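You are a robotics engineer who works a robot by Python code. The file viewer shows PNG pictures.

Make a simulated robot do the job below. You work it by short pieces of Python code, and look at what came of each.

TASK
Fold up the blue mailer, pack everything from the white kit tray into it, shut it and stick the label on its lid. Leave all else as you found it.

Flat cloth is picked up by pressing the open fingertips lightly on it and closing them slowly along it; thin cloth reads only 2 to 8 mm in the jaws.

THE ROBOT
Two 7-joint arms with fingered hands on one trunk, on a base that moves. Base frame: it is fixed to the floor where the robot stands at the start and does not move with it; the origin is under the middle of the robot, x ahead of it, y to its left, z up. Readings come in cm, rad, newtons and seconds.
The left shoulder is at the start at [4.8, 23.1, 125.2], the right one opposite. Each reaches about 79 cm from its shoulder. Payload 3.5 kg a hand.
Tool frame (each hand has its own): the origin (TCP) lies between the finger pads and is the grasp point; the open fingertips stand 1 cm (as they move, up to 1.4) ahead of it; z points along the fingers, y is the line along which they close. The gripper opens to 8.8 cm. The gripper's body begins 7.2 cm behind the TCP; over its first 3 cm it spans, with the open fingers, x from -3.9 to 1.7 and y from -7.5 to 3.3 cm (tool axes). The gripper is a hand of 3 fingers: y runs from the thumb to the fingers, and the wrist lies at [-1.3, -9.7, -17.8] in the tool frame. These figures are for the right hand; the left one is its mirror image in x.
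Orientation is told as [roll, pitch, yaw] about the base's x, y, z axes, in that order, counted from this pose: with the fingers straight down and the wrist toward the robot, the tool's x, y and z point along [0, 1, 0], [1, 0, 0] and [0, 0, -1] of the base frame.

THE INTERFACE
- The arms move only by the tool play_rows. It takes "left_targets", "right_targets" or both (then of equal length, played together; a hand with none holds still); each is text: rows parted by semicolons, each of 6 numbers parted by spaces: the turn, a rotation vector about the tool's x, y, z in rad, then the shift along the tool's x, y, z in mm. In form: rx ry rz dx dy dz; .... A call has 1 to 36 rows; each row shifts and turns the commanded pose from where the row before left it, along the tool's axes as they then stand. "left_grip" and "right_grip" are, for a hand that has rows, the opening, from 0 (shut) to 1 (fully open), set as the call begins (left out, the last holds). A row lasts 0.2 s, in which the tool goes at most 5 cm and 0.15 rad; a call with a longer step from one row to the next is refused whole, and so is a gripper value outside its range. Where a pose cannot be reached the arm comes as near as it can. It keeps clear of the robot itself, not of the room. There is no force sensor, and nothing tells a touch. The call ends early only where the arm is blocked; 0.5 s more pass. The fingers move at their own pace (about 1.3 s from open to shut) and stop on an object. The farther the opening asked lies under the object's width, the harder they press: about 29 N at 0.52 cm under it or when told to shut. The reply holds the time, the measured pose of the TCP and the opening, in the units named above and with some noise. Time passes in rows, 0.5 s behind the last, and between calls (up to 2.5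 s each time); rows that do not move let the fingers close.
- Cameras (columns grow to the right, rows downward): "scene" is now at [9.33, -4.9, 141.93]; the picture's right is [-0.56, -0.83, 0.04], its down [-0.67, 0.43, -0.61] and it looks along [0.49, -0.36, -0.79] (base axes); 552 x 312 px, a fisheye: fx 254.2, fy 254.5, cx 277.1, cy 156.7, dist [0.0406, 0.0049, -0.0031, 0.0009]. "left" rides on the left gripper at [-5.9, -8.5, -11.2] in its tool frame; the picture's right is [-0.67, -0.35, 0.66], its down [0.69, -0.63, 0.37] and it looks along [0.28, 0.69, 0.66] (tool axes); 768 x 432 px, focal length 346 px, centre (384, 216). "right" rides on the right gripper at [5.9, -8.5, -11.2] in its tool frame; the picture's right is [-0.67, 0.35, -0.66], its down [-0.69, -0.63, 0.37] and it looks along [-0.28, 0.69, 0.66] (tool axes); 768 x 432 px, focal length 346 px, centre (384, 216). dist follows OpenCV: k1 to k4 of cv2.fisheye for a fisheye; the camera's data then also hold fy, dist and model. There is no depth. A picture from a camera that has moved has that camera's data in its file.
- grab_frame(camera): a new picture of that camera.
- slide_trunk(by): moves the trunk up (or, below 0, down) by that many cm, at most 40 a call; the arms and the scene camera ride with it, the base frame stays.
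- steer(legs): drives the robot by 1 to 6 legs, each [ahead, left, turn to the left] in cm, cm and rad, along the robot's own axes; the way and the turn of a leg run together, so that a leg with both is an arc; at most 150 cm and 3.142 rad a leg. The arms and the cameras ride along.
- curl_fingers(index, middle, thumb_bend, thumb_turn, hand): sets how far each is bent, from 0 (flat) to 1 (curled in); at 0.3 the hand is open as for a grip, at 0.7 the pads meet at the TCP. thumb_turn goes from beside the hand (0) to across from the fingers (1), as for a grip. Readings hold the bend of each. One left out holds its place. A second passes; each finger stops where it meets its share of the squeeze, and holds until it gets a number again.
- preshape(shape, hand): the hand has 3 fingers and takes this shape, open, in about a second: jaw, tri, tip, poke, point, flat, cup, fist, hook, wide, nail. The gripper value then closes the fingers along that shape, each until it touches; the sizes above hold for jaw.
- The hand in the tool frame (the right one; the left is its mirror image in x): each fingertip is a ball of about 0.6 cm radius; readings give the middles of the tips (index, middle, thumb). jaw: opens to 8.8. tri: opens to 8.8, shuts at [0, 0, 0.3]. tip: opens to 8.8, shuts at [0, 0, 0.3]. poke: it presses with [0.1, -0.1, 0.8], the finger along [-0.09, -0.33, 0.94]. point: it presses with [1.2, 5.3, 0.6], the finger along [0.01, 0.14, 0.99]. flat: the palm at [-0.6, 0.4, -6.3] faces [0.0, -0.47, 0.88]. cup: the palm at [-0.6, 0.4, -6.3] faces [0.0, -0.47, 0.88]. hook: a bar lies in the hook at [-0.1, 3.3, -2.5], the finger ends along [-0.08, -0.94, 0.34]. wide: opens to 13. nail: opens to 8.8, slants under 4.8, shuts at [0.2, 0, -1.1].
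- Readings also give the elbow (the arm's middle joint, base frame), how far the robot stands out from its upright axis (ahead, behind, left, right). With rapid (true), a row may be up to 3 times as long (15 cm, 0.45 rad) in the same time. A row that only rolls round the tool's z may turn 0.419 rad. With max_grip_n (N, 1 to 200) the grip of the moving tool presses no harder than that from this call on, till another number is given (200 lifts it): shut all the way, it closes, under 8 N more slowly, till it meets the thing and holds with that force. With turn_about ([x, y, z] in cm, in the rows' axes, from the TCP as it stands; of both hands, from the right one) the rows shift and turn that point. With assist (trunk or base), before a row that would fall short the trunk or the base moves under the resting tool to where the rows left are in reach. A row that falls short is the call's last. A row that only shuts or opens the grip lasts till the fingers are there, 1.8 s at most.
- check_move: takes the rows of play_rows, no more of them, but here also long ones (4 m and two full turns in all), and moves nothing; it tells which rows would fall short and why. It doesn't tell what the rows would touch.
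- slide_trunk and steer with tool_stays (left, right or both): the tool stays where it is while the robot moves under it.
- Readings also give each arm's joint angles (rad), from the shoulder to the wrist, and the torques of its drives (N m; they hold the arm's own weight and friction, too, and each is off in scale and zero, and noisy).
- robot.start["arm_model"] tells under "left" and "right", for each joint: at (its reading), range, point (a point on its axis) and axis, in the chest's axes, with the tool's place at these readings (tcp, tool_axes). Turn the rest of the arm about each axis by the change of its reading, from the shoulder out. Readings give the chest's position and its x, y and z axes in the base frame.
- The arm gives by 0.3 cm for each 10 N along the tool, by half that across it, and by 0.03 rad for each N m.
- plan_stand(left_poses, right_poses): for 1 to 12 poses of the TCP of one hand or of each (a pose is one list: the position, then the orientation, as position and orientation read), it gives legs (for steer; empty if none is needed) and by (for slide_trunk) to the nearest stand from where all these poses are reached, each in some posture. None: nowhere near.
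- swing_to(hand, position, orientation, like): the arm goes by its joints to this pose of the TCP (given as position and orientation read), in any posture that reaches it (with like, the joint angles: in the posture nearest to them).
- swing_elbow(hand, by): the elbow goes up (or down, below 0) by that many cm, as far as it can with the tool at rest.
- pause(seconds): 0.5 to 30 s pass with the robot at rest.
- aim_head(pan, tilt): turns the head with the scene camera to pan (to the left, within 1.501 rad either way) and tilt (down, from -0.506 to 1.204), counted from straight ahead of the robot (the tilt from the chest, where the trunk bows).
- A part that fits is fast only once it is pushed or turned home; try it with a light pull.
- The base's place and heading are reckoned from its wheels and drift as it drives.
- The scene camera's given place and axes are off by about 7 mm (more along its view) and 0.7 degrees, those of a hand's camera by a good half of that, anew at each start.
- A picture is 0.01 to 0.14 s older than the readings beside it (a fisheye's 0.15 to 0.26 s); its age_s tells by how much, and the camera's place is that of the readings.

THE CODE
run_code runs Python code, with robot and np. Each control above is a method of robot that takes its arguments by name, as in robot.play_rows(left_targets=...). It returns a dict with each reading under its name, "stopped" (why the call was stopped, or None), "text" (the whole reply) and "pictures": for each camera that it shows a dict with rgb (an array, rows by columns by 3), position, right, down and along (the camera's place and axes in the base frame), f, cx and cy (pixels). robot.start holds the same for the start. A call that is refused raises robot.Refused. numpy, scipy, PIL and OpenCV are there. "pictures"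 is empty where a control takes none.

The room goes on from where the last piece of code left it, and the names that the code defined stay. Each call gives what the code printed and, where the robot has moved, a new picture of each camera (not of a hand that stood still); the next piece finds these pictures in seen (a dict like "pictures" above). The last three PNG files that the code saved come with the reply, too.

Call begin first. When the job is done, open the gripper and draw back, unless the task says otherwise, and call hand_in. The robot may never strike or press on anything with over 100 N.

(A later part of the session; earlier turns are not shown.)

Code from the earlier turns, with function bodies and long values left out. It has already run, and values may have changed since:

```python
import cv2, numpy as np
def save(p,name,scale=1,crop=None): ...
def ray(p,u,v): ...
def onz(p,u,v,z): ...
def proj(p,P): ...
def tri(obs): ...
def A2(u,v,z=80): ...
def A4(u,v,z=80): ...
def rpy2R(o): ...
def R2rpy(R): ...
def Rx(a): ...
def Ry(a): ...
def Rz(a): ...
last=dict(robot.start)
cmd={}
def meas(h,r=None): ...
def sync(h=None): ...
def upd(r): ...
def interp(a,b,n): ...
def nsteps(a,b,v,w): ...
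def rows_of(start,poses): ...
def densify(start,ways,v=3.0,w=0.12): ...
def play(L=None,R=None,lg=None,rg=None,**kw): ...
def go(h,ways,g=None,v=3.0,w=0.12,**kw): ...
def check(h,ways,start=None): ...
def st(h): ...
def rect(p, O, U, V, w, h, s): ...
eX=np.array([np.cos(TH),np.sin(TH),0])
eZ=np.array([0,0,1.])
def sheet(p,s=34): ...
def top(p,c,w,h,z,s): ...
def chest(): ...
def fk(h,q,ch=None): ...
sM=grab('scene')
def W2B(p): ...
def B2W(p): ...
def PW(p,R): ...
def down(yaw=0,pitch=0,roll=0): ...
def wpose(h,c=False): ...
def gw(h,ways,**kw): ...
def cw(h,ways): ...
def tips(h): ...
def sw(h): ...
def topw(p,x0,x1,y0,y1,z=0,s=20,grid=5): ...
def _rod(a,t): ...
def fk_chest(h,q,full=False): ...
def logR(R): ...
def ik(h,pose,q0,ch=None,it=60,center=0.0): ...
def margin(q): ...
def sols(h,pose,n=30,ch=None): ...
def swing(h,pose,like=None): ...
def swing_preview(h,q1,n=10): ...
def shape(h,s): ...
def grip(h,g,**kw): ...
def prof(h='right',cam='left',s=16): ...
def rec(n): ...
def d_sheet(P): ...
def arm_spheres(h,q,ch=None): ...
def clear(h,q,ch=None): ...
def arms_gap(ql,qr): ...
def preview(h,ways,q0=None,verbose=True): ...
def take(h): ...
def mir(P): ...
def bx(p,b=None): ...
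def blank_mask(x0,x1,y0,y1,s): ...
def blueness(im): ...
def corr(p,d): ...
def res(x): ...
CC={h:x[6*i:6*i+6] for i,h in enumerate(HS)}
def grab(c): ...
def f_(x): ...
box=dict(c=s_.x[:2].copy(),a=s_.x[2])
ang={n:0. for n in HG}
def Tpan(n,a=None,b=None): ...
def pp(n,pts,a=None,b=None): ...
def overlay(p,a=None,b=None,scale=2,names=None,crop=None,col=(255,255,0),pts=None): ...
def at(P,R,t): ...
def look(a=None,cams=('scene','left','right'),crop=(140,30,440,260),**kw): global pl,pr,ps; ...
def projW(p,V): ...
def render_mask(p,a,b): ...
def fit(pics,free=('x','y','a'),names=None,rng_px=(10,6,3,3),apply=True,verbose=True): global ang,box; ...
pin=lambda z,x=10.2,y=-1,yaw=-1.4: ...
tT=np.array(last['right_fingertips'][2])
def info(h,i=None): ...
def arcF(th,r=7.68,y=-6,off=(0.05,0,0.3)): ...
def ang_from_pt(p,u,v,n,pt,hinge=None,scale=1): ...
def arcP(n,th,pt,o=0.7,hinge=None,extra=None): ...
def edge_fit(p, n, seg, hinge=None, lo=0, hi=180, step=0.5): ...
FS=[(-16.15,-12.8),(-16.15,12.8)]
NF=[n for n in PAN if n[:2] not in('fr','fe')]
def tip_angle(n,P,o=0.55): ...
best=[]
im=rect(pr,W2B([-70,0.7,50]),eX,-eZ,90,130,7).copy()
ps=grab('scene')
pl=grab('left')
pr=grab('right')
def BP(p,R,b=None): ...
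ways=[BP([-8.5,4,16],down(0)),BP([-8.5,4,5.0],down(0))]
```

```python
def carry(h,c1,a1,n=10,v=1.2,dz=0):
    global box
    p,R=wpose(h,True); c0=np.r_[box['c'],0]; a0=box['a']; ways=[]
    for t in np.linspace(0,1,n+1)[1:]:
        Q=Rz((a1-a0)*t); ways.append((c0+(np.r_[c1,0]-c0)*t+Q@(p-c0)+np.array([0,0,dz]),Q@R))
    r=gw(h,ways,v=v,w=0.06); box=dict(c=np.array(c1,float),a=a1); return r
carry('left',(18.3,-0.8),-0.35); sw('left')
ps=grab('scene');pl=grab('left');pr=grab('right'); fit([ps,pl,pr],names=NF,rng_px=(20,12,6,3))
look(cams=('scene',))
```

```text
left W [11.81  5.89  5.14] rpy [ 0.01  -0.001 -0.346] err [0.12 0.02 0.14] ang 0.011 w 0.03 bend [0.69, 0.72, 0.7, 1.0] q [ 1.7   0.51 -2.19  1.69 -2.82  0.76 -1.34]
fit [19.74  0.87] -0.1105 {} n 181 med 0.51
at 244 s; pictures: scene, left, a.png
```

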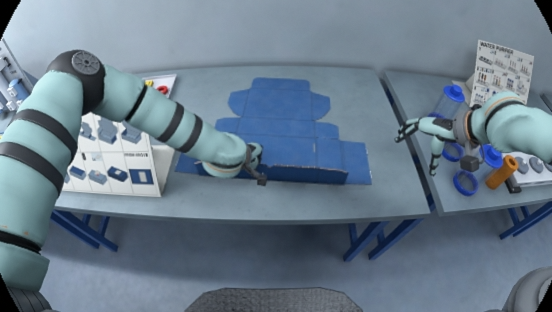

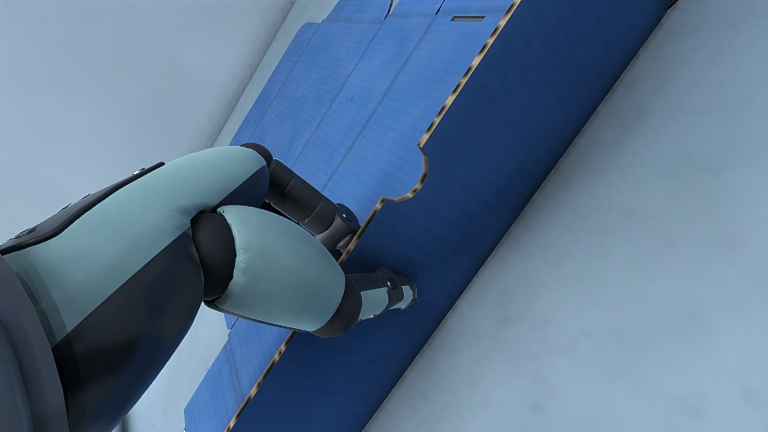

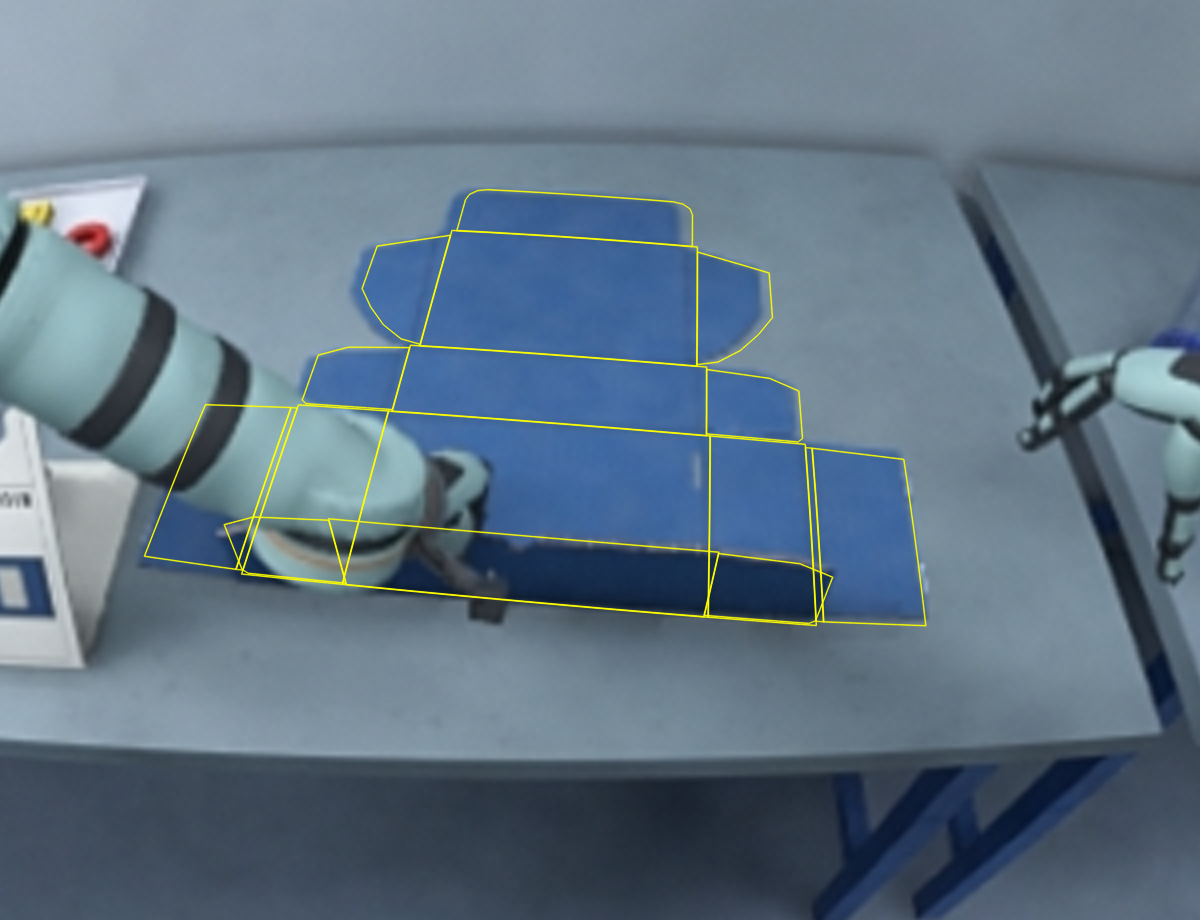

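```python
box['a']=-0.08; fit([ps,pl,pr],names=NF,rng_px=(10,6,3,3))
p,R=wpose('left',True); gw('left',(p,down(box['a']-0.2)),w=0.06)
ps=grab('scene');pl=grab('left');pr=grab('right'); fit([ps,pl,pr],names=NF)
ways=[BP([-8.4,-10.8,16],down(0.25)),BP([-8.4,-10.8,4.8],down(0.25))]
preview('right',ways)
gw('right',ways[0],g=0.45); gw('right',ways[1],v=2); grip('right',0.0,max_grip_n=8); sw('right')
def carry2(c1,a1,n=14):
    global box
    c0=np.r_[box['c'],0]; a0=box['a']; W={}
    for h in('left','right'):
        p,R=wpose(h,True); W[h]=[]
        for t in np.linspace(0,1,n+1)[1:]:
            Q=Rz((a1-a0)*t); W[h].append(PW(c0+(np.r_[c1,0]-c0)*t+Q@(p-c0),Q@R))
    r=play(L=W['left'],R=W['right']); box=dict(c=np.array(c1,float),a=a1); return r
ps=grab('scene');pl=grab('left');pr=grab('right'); fit([ps,pl,pr],names=NF)
carry2((19,-1),-0.45,10); sw('left'); sw('right')
ps=grab('scene');pl=grab('left');pr=grab('right'); fit([ps,pl,pr],names=NF,rng_px=(14,10,6,3))
look(cams=('scene',))
```

```text
fit [19.66  1.06] -0.0856 {} n 461 med 0.39
fit [19.75  0.99] -0.0867 {} n 447 med 0.35
right preview {'sheet': 37.1, 'table': 9.6, 'jars': 14.4, 'wall': 57.9} gap 2.4 ikerr 0.01 margin 0.2 q [ 1.04  0.77 -1.39  1.81  0.81 -1.29  1.74]
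right W [10.39 -8.91  4.48] rpy [0.    0.004 0.169] err [-0.06  0.14 -0.32] ang 0.007 w 0.14 bend [0.7, 0.71, 0.67, 1.0] q [ 1.05  0.77 -1.41  1.81  0.81 -1.28  1.75]
fit [19.65  0.99] -0.1127 {} n 326 med 0.35
left W [13.06  6.22  5.05] rpy [ 0.002 -0.001 -0.621] err [-0.04 -0.02  0.05] ang 0.003 w 0.03 bend [0.68, 0.71, 0.7, 1.0] q [ 1.59  0.61 -2.06  1.6  -2.7   0.51 -1.74]
right W [ 7.07 -7.5   4.72] rpy [-0.001  0.004 -0.17 ] err [ 0.07 -0.08 -0.08] ang 0.006 w 0.04 bend [0.7, 0.71, 0.67, 1.0] q [ 0.97  0.64 -1.34  1.87  0.92 -1.78  2.24]
fit [18.77 -0.92] -0.4317 {} n 307 med 0.54
at 254 s; pictures: scene, right, left, a.png
```

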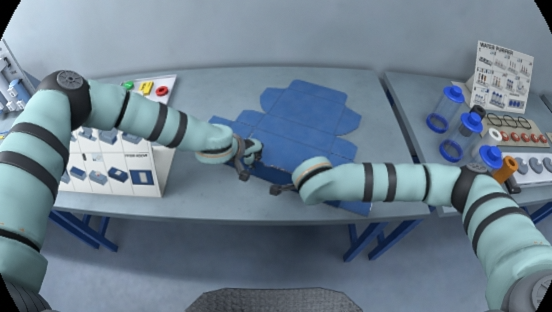

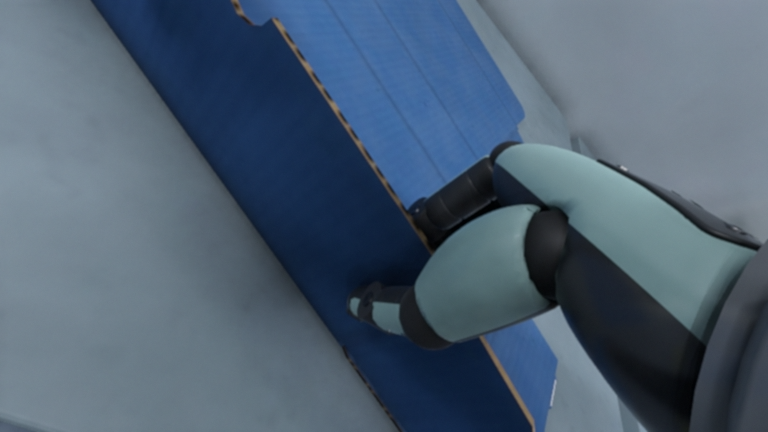

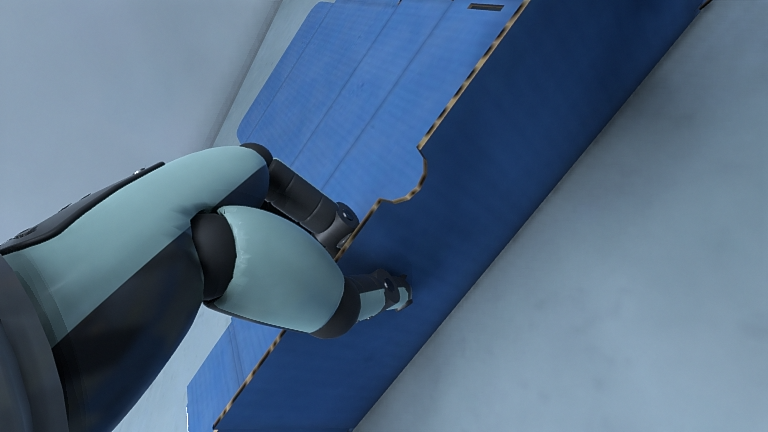

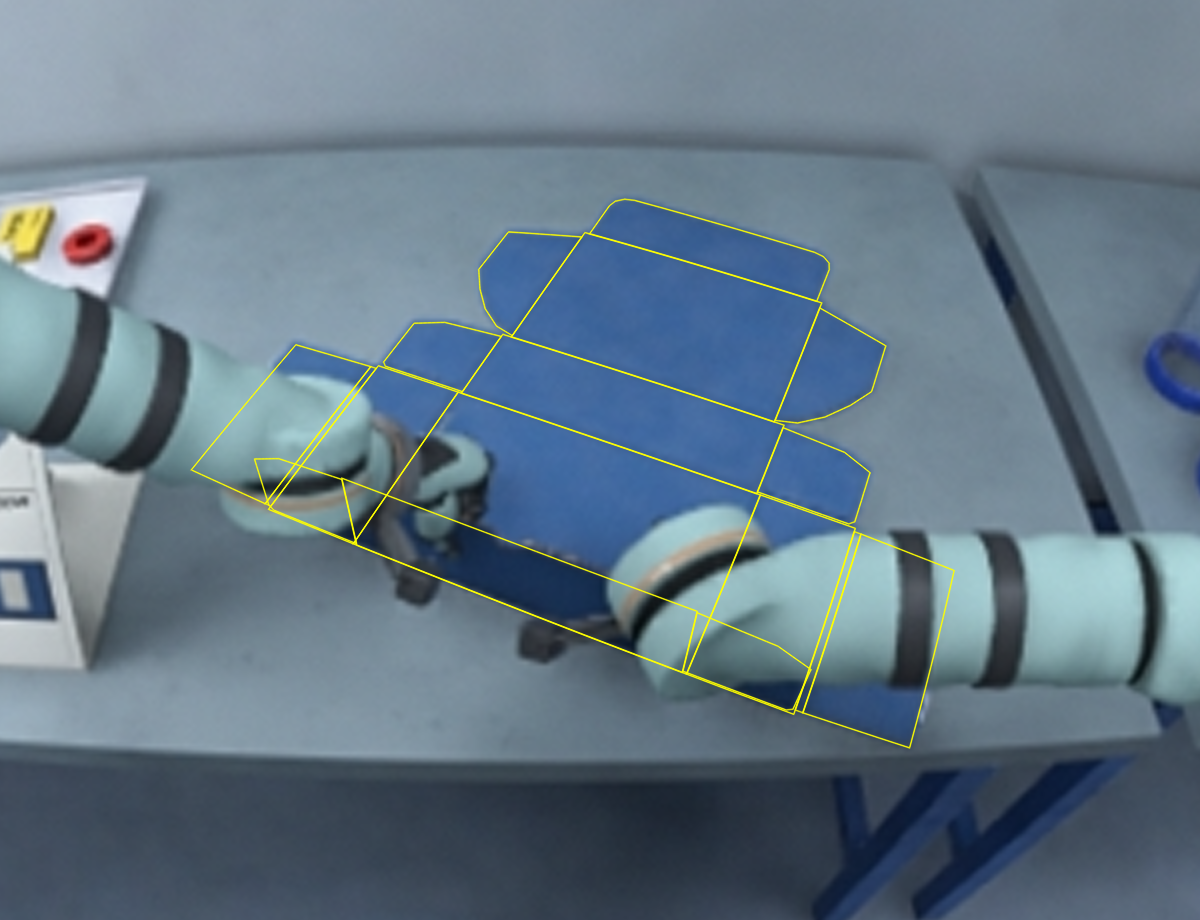

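```python
r=carry2((19,-0.5),-0.83,10); sw('left'); sw('right')
play(L=[cmd['left']]*3,R=[cmd['right']]*3,lg=0.35,rg=0.35,max_grip_n=200)
def up(h,dz,**kw):
    p,R=wpose(h,True); return gw(h,(p+np.array([0,0,dz]),R),**kw)
up('right',10); gw('right',([4,-24,20],down(0.4)))
up('left',10)
ps=grab('scene');pl=grab('left');pr=grab('right'); fit([ps,pl,pr],names=NF,rng_px=(14,10,6,3)); print(edge_fit(pl,'front',FS),edge_fit(ps,'front',FS))
look(cams=('scene',))
```

```text
left W [16.57  8.2   5.12] rpy [ 0.002  0.003 -1.018] err [ 0.01 -0.1   0.12] ang 0.005 w 0.03 bend [0.68, 0.71, 0.7, 1.0] q [ 1.73  0.49 -2.4   1.32 -2.27 -0.2  -1.9 ]
right W [ 5.48 -1.77  4.6 ] rpy [-0.003  0.004 -0.561] err [-0.15  0.17 -0.2 ] ang 0.012 w 0.0 bend [0.7, 0.72, 0.68, 1.0] q [ 0.93  0.32 -1.23  1.68  1.16 -2.33  2.78]
fit [18.93 -0.4 ] -0.8394 {} n 428 med 0.43
(np.float64(91.5), 0.114) (np.float64(92.0), 0.08)
at 264 s; pictures: scene, right, left, a.png
```

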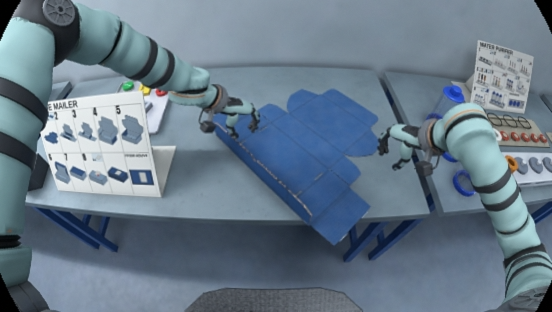

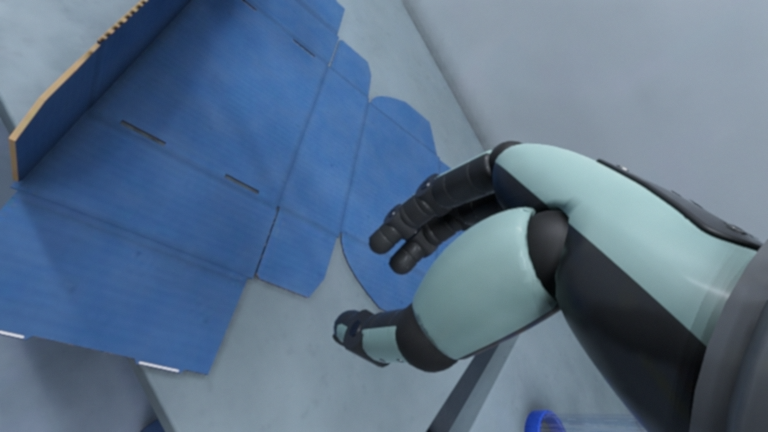

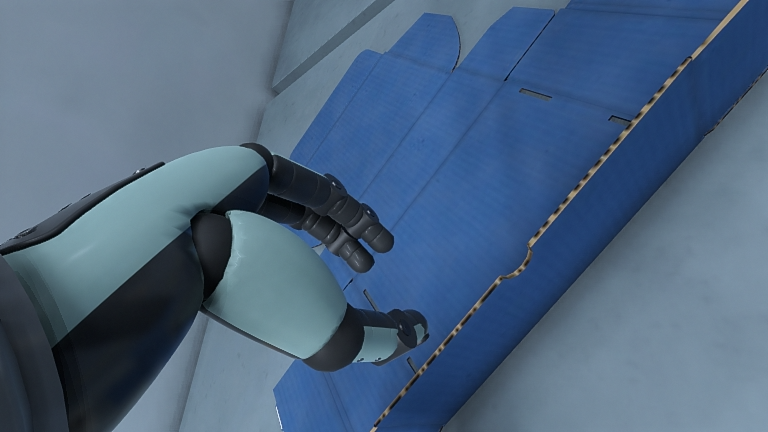

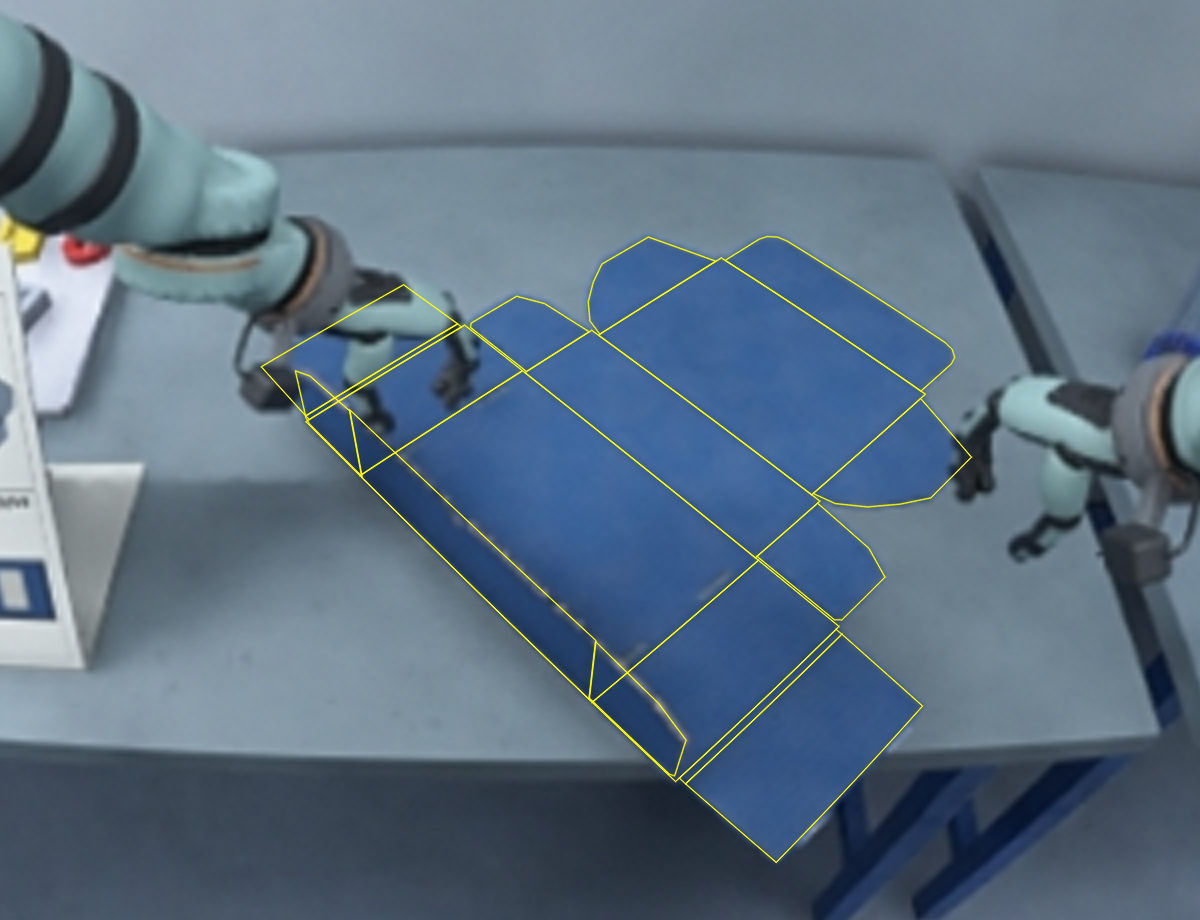

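```python
gw('left',([6,10,24],down(-0.8)))
r=upd(robot.steer(legs=[[7,-4,0]])); r=upd(robot.slide_trunk(by=-6)); sync(); print(r['text'][-420:])
upd(robot.aim_head(pan=-0.1,tilt=0.85))
ps=grab('scene');pl=grab('left');pr=grab('right'); fit([ps,pl,pr],names=NF,rng_px=(14,10,6,3))
pinB=lambda z,x=2,y=-3,yaw=0.0:BP([x,y,z],down(yaw))
print(cw('left',[pinB(16),pinB(1)])); preview('left',[pinB(16),pinB(1)])
Rn=Rz(box['a'])@down(1.45)
ways=[at(bx([25,-20,8]),Rn,tT),at(bx([25,-19,0.6]),Rn,tT)]
print(cw('right',ways)); preview('right',ways)
CR=(120,20,460,290); look(cams=('scene',),crop=CR)
```

```text
0.459, 2.342, 1.363, -1.281, 1.033]
right_joint torques: [6.71, 8.55, 4.62, 1.02, -0.26, 0.29, 0.04]
right_elbow: [52.0, -96.72, 111.31]
trunk travel left (down, up): [-23.9, 21.5]
robot x, y, heading: [23.86, -50.59, 0.278]
stands out: [48.3, 26.2, 46.8, 59.3]
chest position: [24.08, -50.22, 116.43]
chest axes: [[0.9543, 0.2719, -0.124], [-0.274, 0.9617, 0.0005], [0.1194, 0.0335, 0.9923]]
head pan, tilt: [0.0, 0.85]
fit [18.95 -0.53] -0.8414 {} n 437 med 0.3
every row is in reach
left fingertips at the last pose, as now bent (base frame): [[72.1, -39.9, 80.6], [72.8, -38.7, 80.6], [68.6, -37.1, 80.7]]
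left preview {'sheet': 12.6, 'table': 5.8, 'jars': 42.7, 'wall': 50.8} gap 18.6 ikerr 0.0 margin 0.31 q [ 1.63  0.57 -1.94  1.65 -2.56  0.55 -2.05]
every row is in reach
right fingertips at the last pose, as now bent (base frame): [[84.0, -60.3, 79.0], [85.1, -61.2, 79.0], [81.6, -63.9, 79.1]]
right preview {'sheet': 59.1, 'table': 4.2, 'jars': 1.0, 'wall': 44.9} gap 29.2 ikerr 0.0 margin 0.32 q [ 0.62  0.95 -0.62  1.53  1.41 -0.98  0.11]
at 269 s; pictures: scene, right, left, a.png
```

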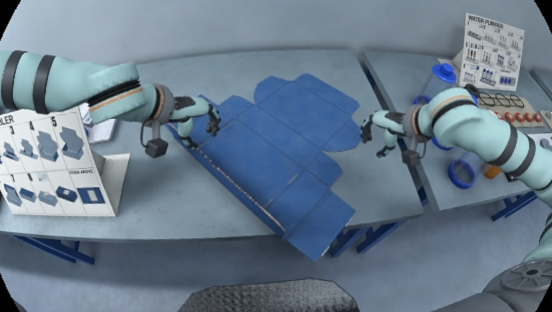

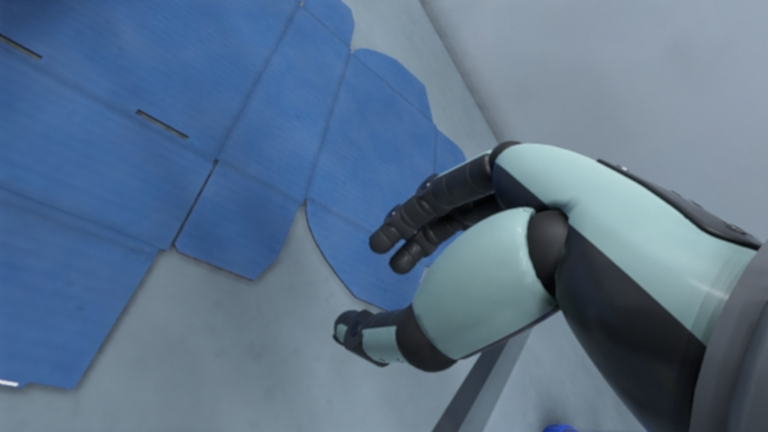

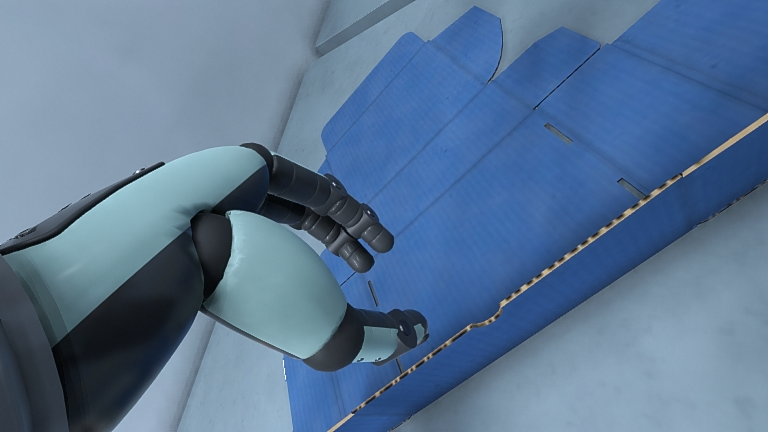

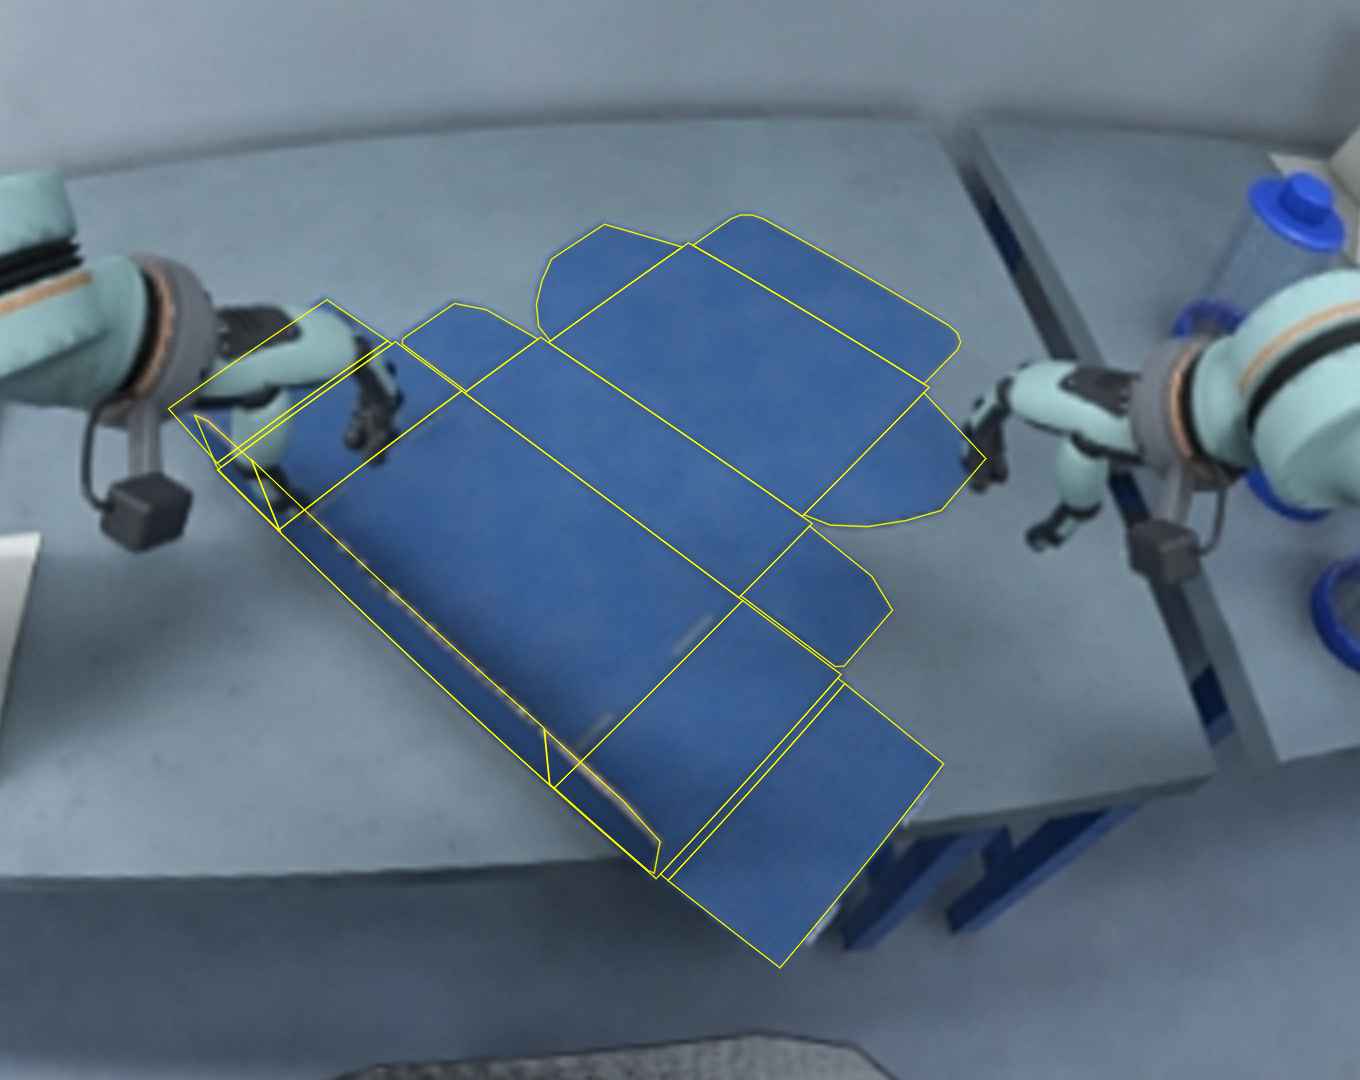

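```python
sMc=corr(sM,CC['scene'])
for (u,v),(u2,v2) in [((872,247),(905,180)),((897,300),(938,232)),((930,366),(985,315))]:
    b=B2W(onz(sMc,u/2,v/2,81)); 
    best=min((np.linalg.norm(projW(sMc,np.r_[b[:2],z])[0]-np.array([u2,v2])/2),z) for z in np.arange(0,30,0.25))
    print(b.round(1),best)
print(B2W(onz(sMc,880/2,425/2,80)),B2W(onz(sMc,858/2,427/2,80)))
print('elbow',B2W(last['right_elbow']))
```

```text
[ 34.6 -61.2   1. ] (np.float64(2.470674810592602), np.float64(17.0))
[ 21.6 -60.9   1. ] (np.float64(3.0743271301064357), np.float64(17.25))
[  7.8 -61.6   1. ] (np.float64(2.5138241953613796), np.float64(15.5))
[ -1.124 -48.009   0.   ] [ -1.089 -43.972   0.   ]
elbow [-15.424 -55.156  31.15 ]
at 269 s; pictures: none, as the robot has not moved
```

```python
def clear(h,q,ch=None):
    S=arm_spheres(h,q,ch); P=S[:,:3]; r=S[:,3]
    dt=np.hypot(np.maximum(0,-0.4-P[:,0]),np.maximum(0,P[:,2]))-r
    dj=np.sqrt(np.maximum(0,P[:,1]+56)**2+np.maximum(0,P[:,2]-19)**2+np.maximum(0,2-P[:,0])**2)-r
    return dict(sheet=round((d_sheet(P)-r).min(),1),table=round(dt.min(),1),jars=round(dj.min(),1),wall=round((71-P[:,0]-r).min(),1))
gw('left',[pinB(16),pinB(2.5)],g=0.45); gw('left',pinB(0.8),v=0.6); info('left')
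def nailthumb(h):
    shape(h,'nail'); grip(h,0.4); upd(robot.curl_fingers(index=1.0,hand=h)); upd(robot.pause(seconds=0.5)); return np.array(last[h+'_fingertips'][2])
tT=nailthumb('right'); print(tT)
ps=grab('scene');pl=grab('left');pr=grab('right'); fit([ps,pl,pr],names=NF)
Rn=Rz(box['a'])@down(1.5)
gw('right',[at(bx([25,-20,8]),Rn,tT),at(bx([25,-20,1.5]),Rn,tT)]); sw('right'); print(clear('right',last['right_joint angles']))
def toB(P): return (np.array(P)-np.r_[box['c'],0])@Rz(box['a'])
def infoB(h,i=None):
    t=toB(tips(h)); print(h,'errB',((wpose(h)[0]-wpose(h,1)[0])@Rz(box['a'])).round(2),'tipB',(t if i is None else t[i]).round(2).tolist(),'tq',last[h+'_joint torques'])
for z in (0.9,0.7,0.5):
    gw('right',at(bx([25,-20,z]),Rn,tT)); infoB('right',2)
look(cams=('right',))
```

```text
left err [ 0.05 -0.19  0.43] tip [[19.5, -6.47, 0.94], [20.5, -5.51, 0.95], [16.45, -2.18, 1.05]] tq [7.68, 0.76, 0.2, 0.88, 0.31, 0.07, -0.06]
[ 0.11 -2.37 -1.04]
fit [18.86 -0.54] -0.8398 {} n 339 med 0.3
right W [ 22.66 -31.39   0.35] rpy [0.004 0.003 0.661] err [ 0.06 -0.26 -0.11] ang 0.005 w 2.71 bend [0.99, 0.93, 0.42, 1.0] q [ 0.61  1.   -0.61  1.57  1.49 -1.    0.04]
{'sheet': np.float64(62.6), 'table': np.float64(5.5), 'jars': np.float64(6.5), 'wall': np.float64(45.2)}
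right errB [ 0.2  -0.12 -0.09] tipB [25.21, -20.12, 0.82] tq [10.99, 8.5, 5.04, 2.74, 0.0, 0.4, 0.09]
right errB [ 0.04 -0.19 -0.1 ] tipB [25.04, -20.19, 0.61] tq [10.24, 8.42, 4.91, 2.95, 0.04, 0.39, 0.08]
right errB [ 0.18 -0.06  0.  ] tipB [25.1, -20.13, 0.72] tq [9.15, 8.62, 4.01, 2.19, 0.08, 0.2, 0.03]
at 283 s; pictures: scene, right, left, c.png
```

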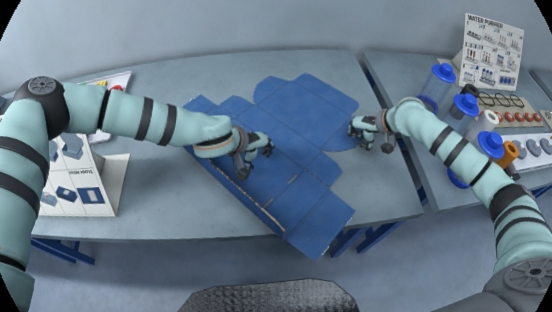

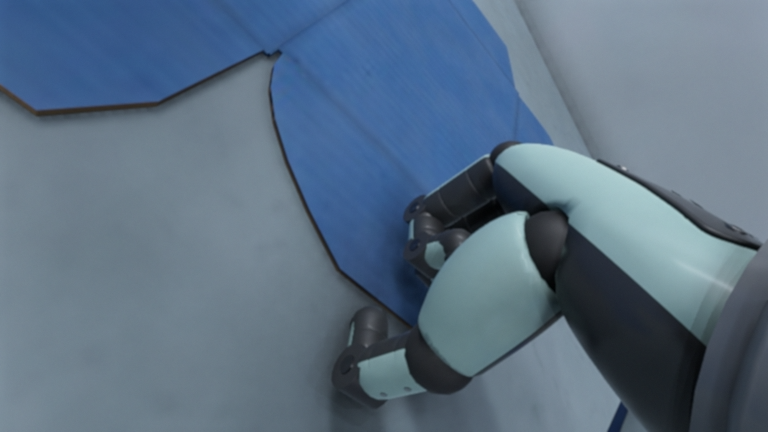

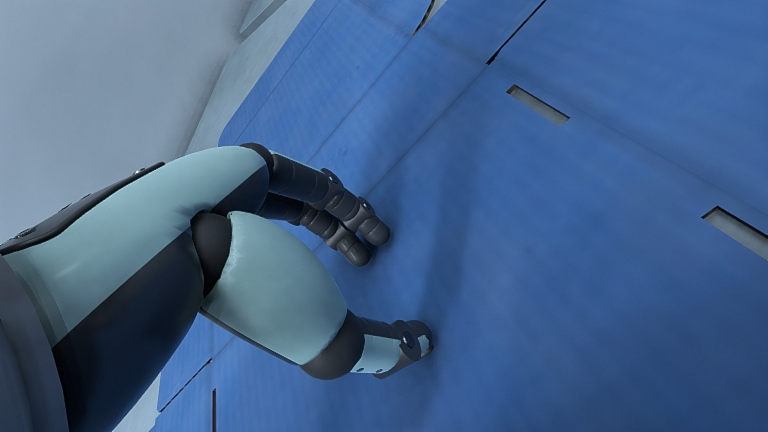

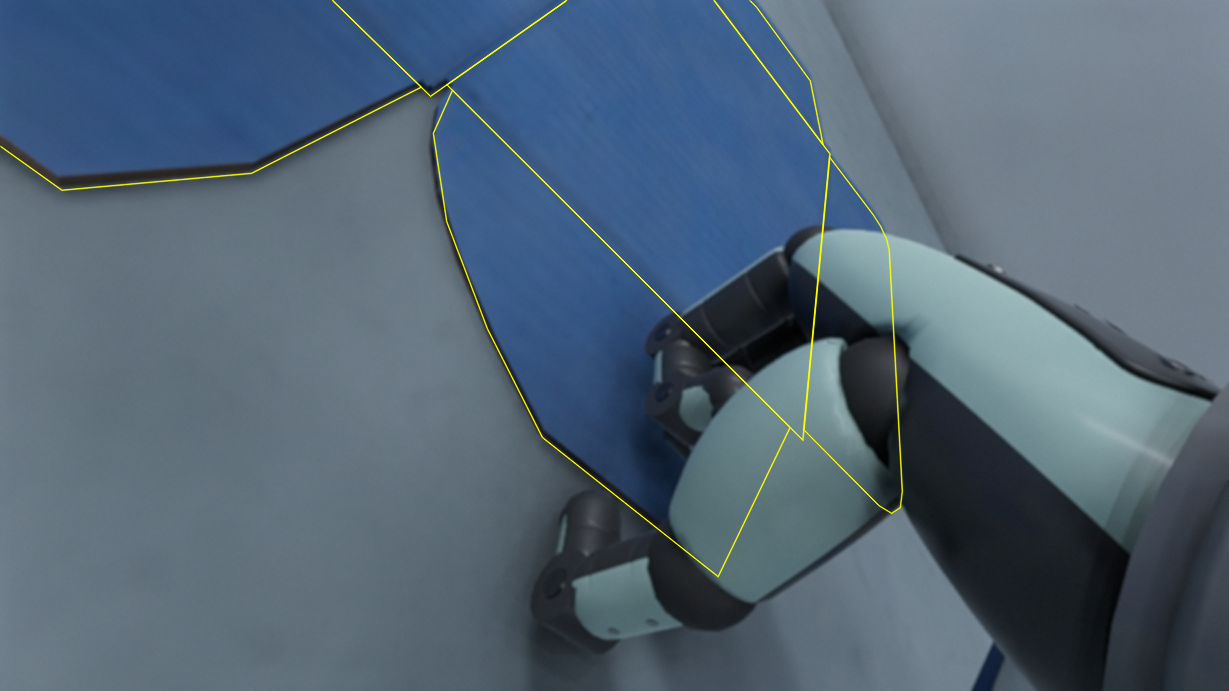

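```python
ims=[]
for yy,z in [(-19.2,0.42),(-18.65,0.42),(-18.55,1.1),(-18.4,2.0)]:
    gw('right',at(bx([25,yy,z]),Rn,tT),v=0.3); infoB('right',2)
    pr=grab('right'); ims.append(cv2.resize(pr['rgb'][100:420,200:520],None,fx=2,fy=2,interpolation=cv2.INTER_CUBIC))
save(np.vstack([np.hstack(ims[:2]),np.hstack(ims[2:])]),'a.png')
```

```text
right errB [-0.05 -0.04  0.1 ] tipB [24.88, -19.31, 0.74] tq [9.57, 6.19, 3.29, 2.42, -0.12, 0.27, 0.06]
right errB [ 0.02 -0.08  0.24] tipB [25.01, -18.85, 0.72] tq [10.26, 5.51, 4.26, 2.96, 0.21, 0.87, 0.08]
right errB [ 0.03 -0.17 -0.06] tipB [25.03, -18.84, 1.1] tq [11.84, 8.46, 5.36, 3.23, 0.12, 0.75, 0.09]
right errB [ 0.08 -0.01 -0.23] tipB [25.07, -18.6, 1.83] tq [12.87, 7.28, 5.55, 3.76, 0.21, 0.88, 0.13]
at 287 s; pictures: scene, right, a.png
```

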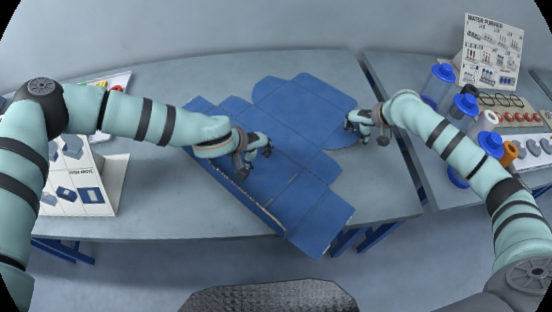

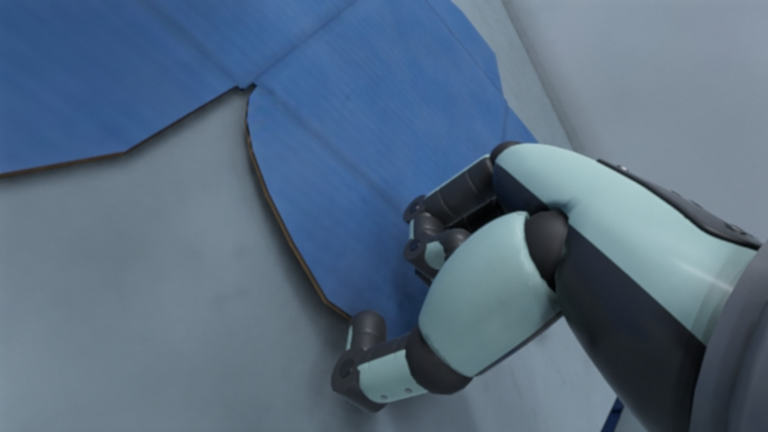

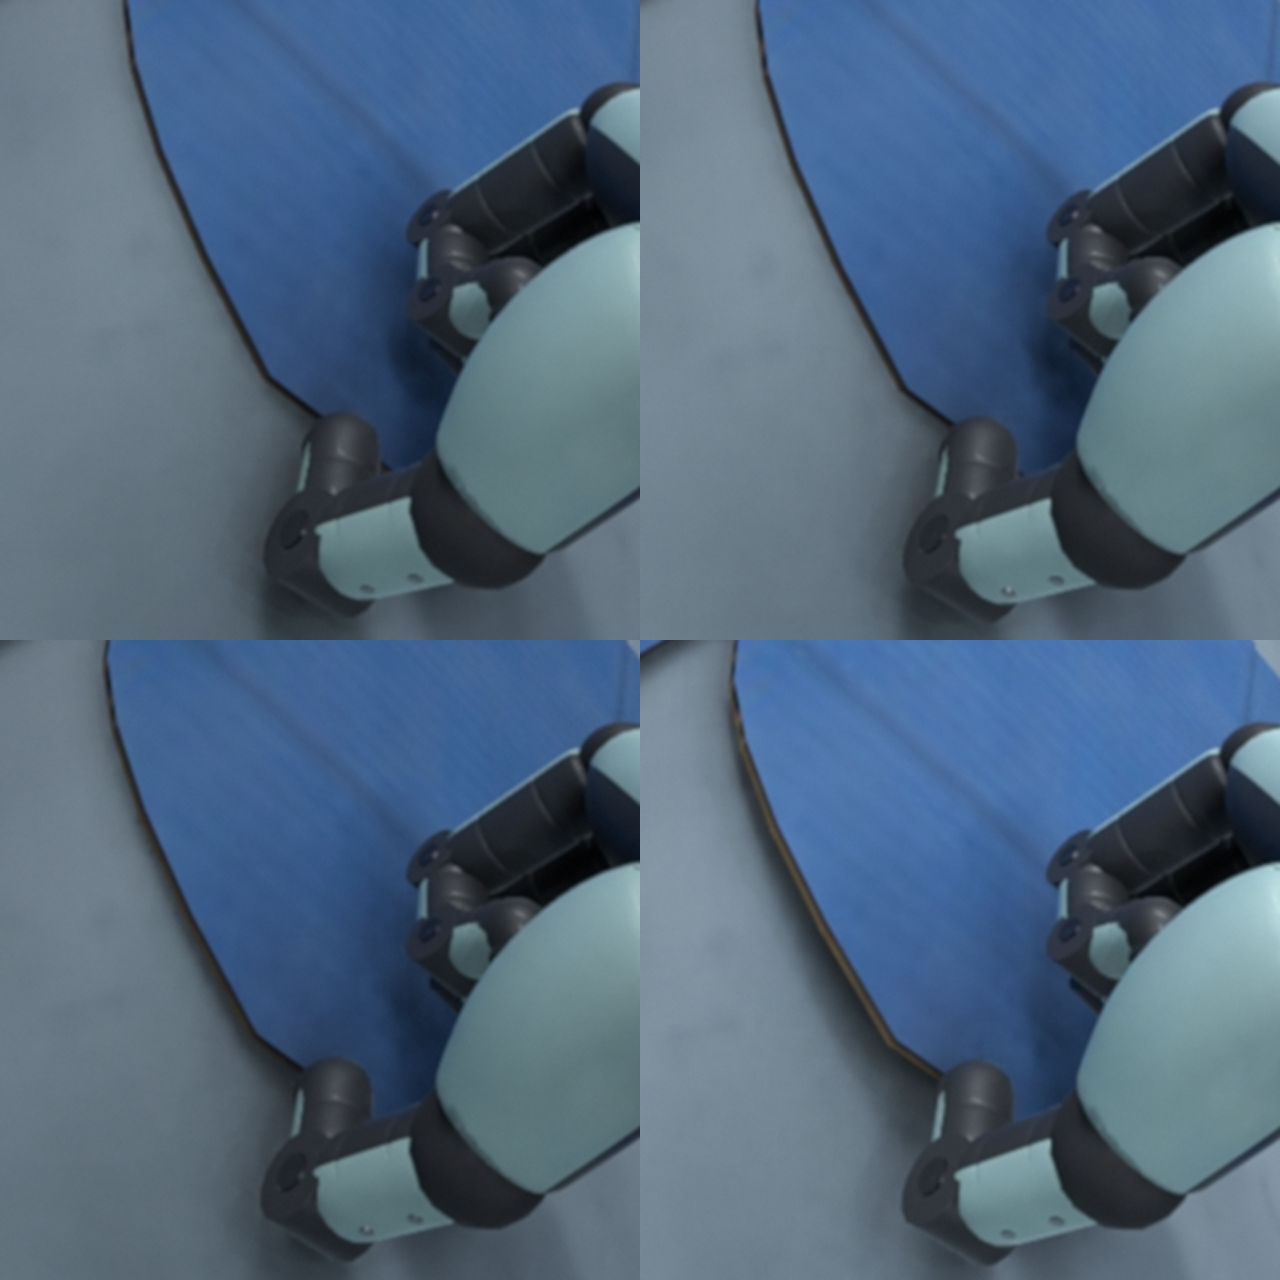

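```python
ang['dustR']=8
ps=grab('scene');pl=grab('left');pr=grab('right'); fit([ps,pl,pr],free=('x','y','a','dustR'),names=NF)
def el(t): return t if t<20 else 20+0.2*(t-20)
def st1(t,kl=0.45,kd=0.62):
    a=dict(ang); a['back']=t; a['lid']=kl*el(t); a['dustR']=6*np.cos(np.radians(t))+kd*el(t); return a
def RB(R): return Rz(box['a'])@R
def nailpose(t,pre=0.0,k=0.5,**kw):
    a=st1(t,**kw); R=RB(Ry(-np.radians(k*(t+a['lid'])))@down(1.5))
    return at(pp('dustR',[25,-18.75,0],a)+R@np.array([0,pre,-0.45]),R,tT)
gw('right',[nailpose(t,0.05) for t in (3,6,10,14,18,22)],v=0.6); infoB('right',2); infoB('left')
ang.update(st1(22))
ps=grab('scene');pl=grab('left');pr=grab('right'); fit([ps,pl,pr],free=('x','y','a','back','lid','dustR'),names=NF)
look(crop=CR,cams=('scene','right'))
```

```text
fit [19.02 -0.21] -0.8262 {'dustR': np.float64(7.7)} n 237 med 0.44
right errB [-0.13  0.03 -0.15] tipB [21.8, -18.47, 9.85] tq [11.12, 7.9, 5.12, 2.34, -0.08, 0.26, 0.02]
left errB [0.13 0.05 0.57] tipB [[4.88, -3.75, 1.11], [4.88, -2.34, 1.04], [-0.29, -3.18, 1.04]] tq [7.44, 1.24, 0.41, -0.1, 0.14, 0.28, -0.03]
fit [18.88 -0.29] -0.8225 {'back': np.float64(0.0), 'lid': np.float64(38.0), 'dustR': np.float64(6.2)} n 171 med 0.3
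at 291 s; pictures: scene, right, a.png, c.png
```

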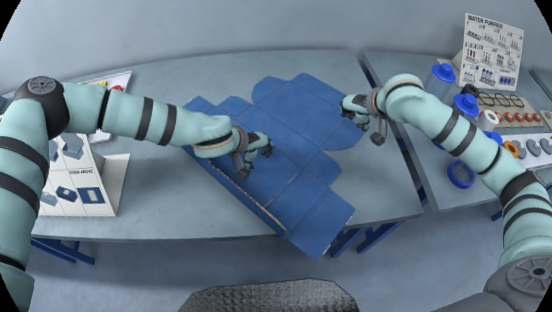

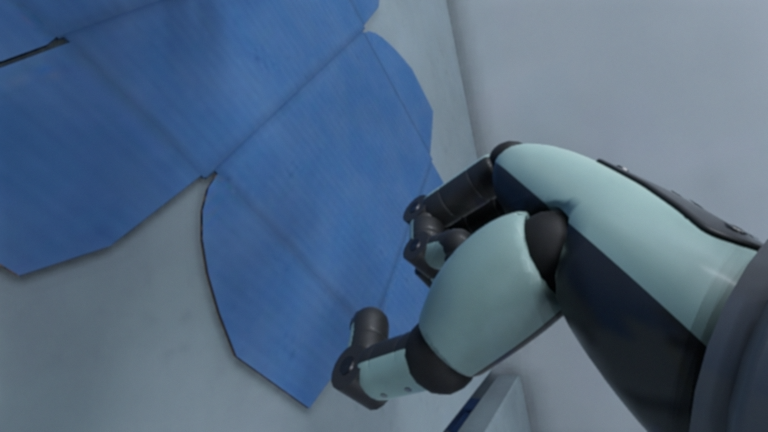

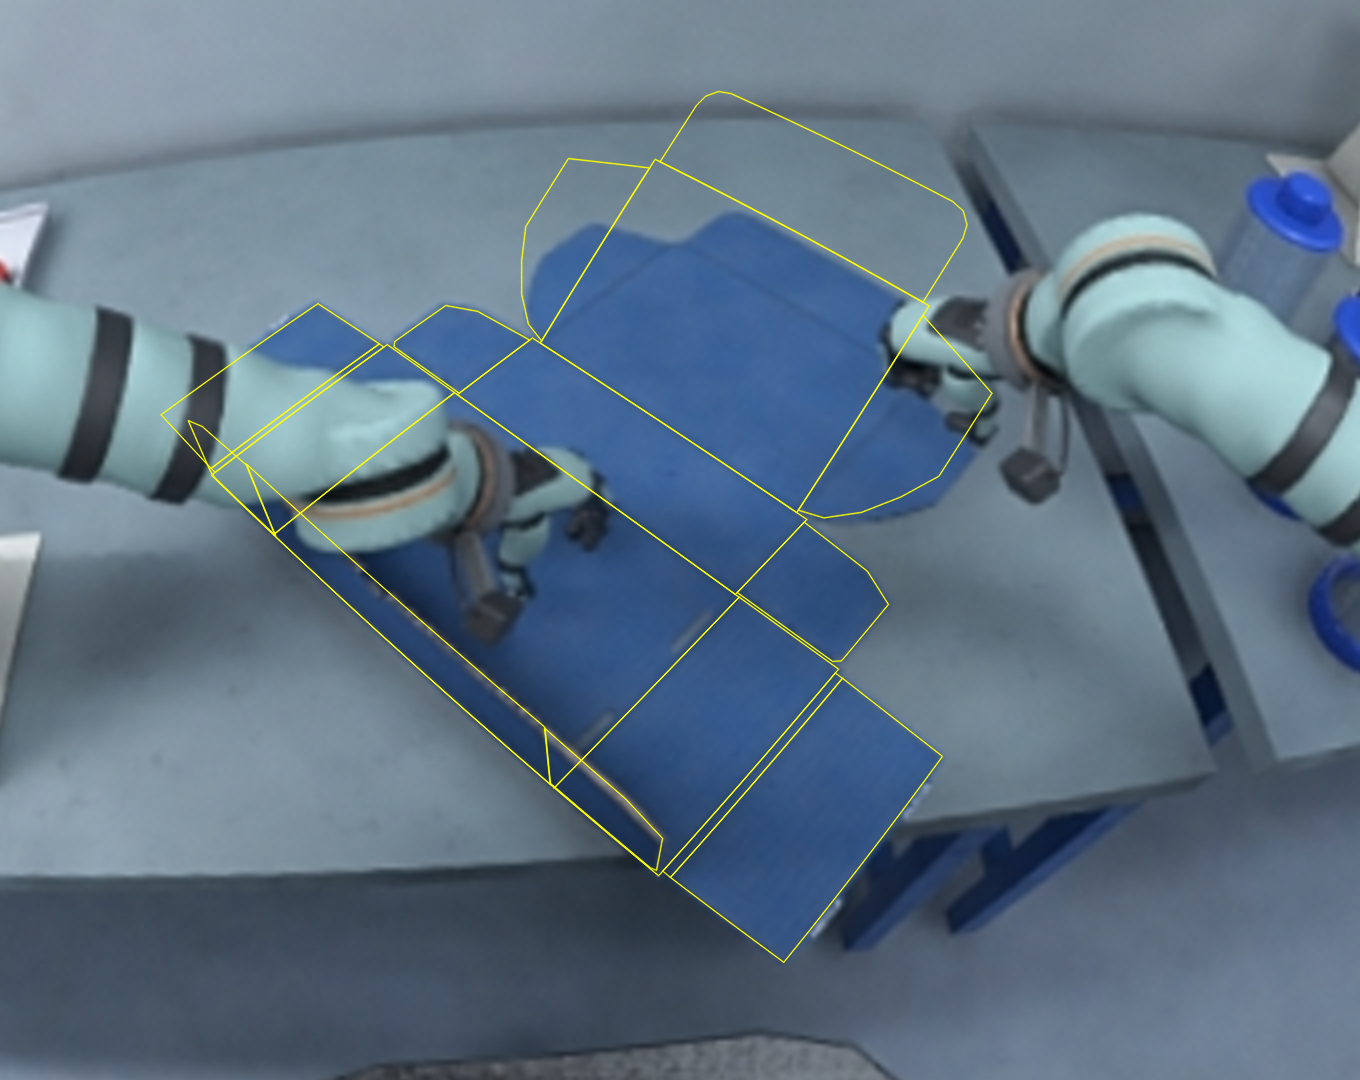

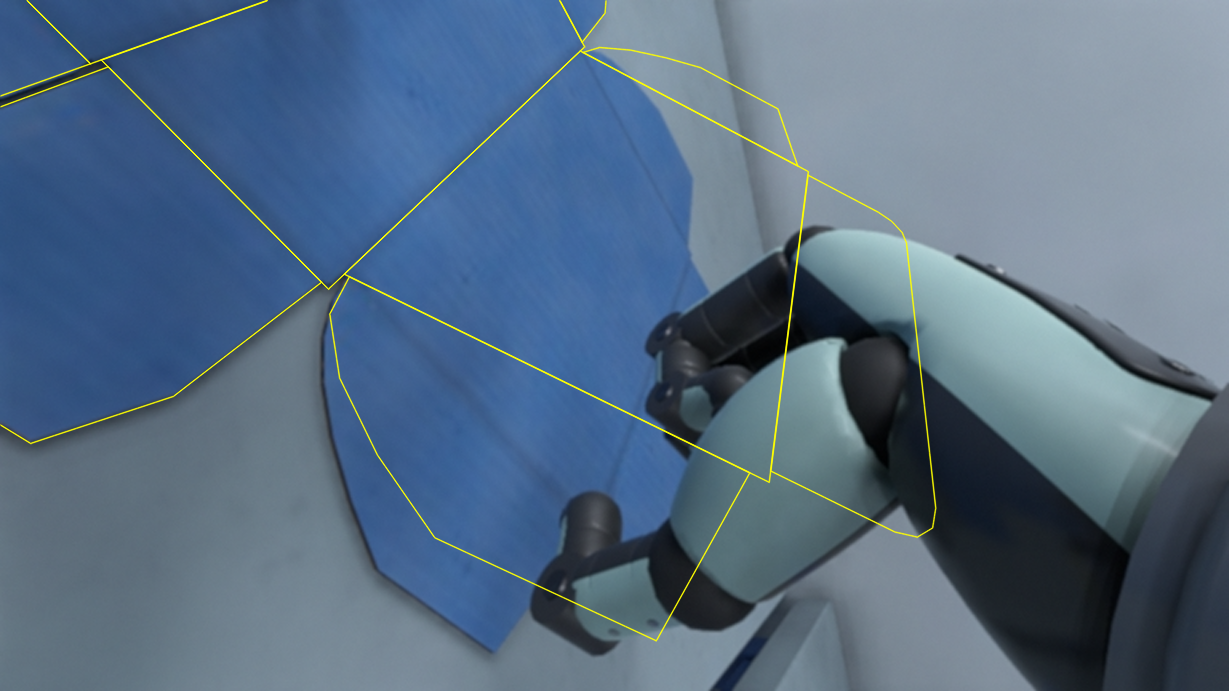

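```python
ang.update(back=0,lid=0,dustR=3)
gw('right',BP([24,-26,8],down(1.5))); shape('right','flat'); upd(robot.pause(seconds=0.5)); tM=np.array(last['right_fingertips'][1]); tI=np.array(last['right_fingertips'][0]); print(tM,tI)
up('left',12,v=2)
ps=grab('scene');pl=grab('left');pr=grab('right'); fit([ps,pl,pr],free=('x','y','a','dustR'),names=NF)
Rs=RB(down(1.5,-0.1))
ways=[at(bx([26.5,-21,6]),Rs,tM),at(bx([26.5,-20.5,0.95]),Rs,tM)]
preview('right',ways); print(cw('right',ways))
gw('left',[BP([-8.3,-3,13],down(0))],g=0.45); gw('left',BP([-8.3,-3,5.6],down(0)),v=2); grip('left',0.0,max_grip_n=15); sw('left')
```

```text
[-0.82  8.88 -1.56] [ 1.    8.13 -1.98]
fit [18.92 -0.34] -0.8213 {'dustR': np.float64(-0.2)} n 367 med 0.3
right preview {'sheet': 67.7, 'table': 3.4, 'jars': 2.8, 'wall': 52.7} gap 28.3 ikerr 0.01 margin 0.65 q [ 0.21  1.19 -0.44  1.71  1.69 -0.72 -0.36]
every row is in reach
right fingertips at the last pose, as now bent (base frame): [[80.3, -65.4, 81.3], [82.3, -65.8, 80.9], [76.3, -66.8, 82.8]]
left W [11.3   3.53  5.54] rpy [-0.005  0.005 -0.822] err [ 0.23 -0.16 -0.06] ang 0.007 w 0.0 bend [0.7, 0.7, 0.68, 1.0] q [ 1.69  0.93 -1.94  2.14 -2.76  0.72 -1.99]
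at 299 s; pictures: scene, right, left
```

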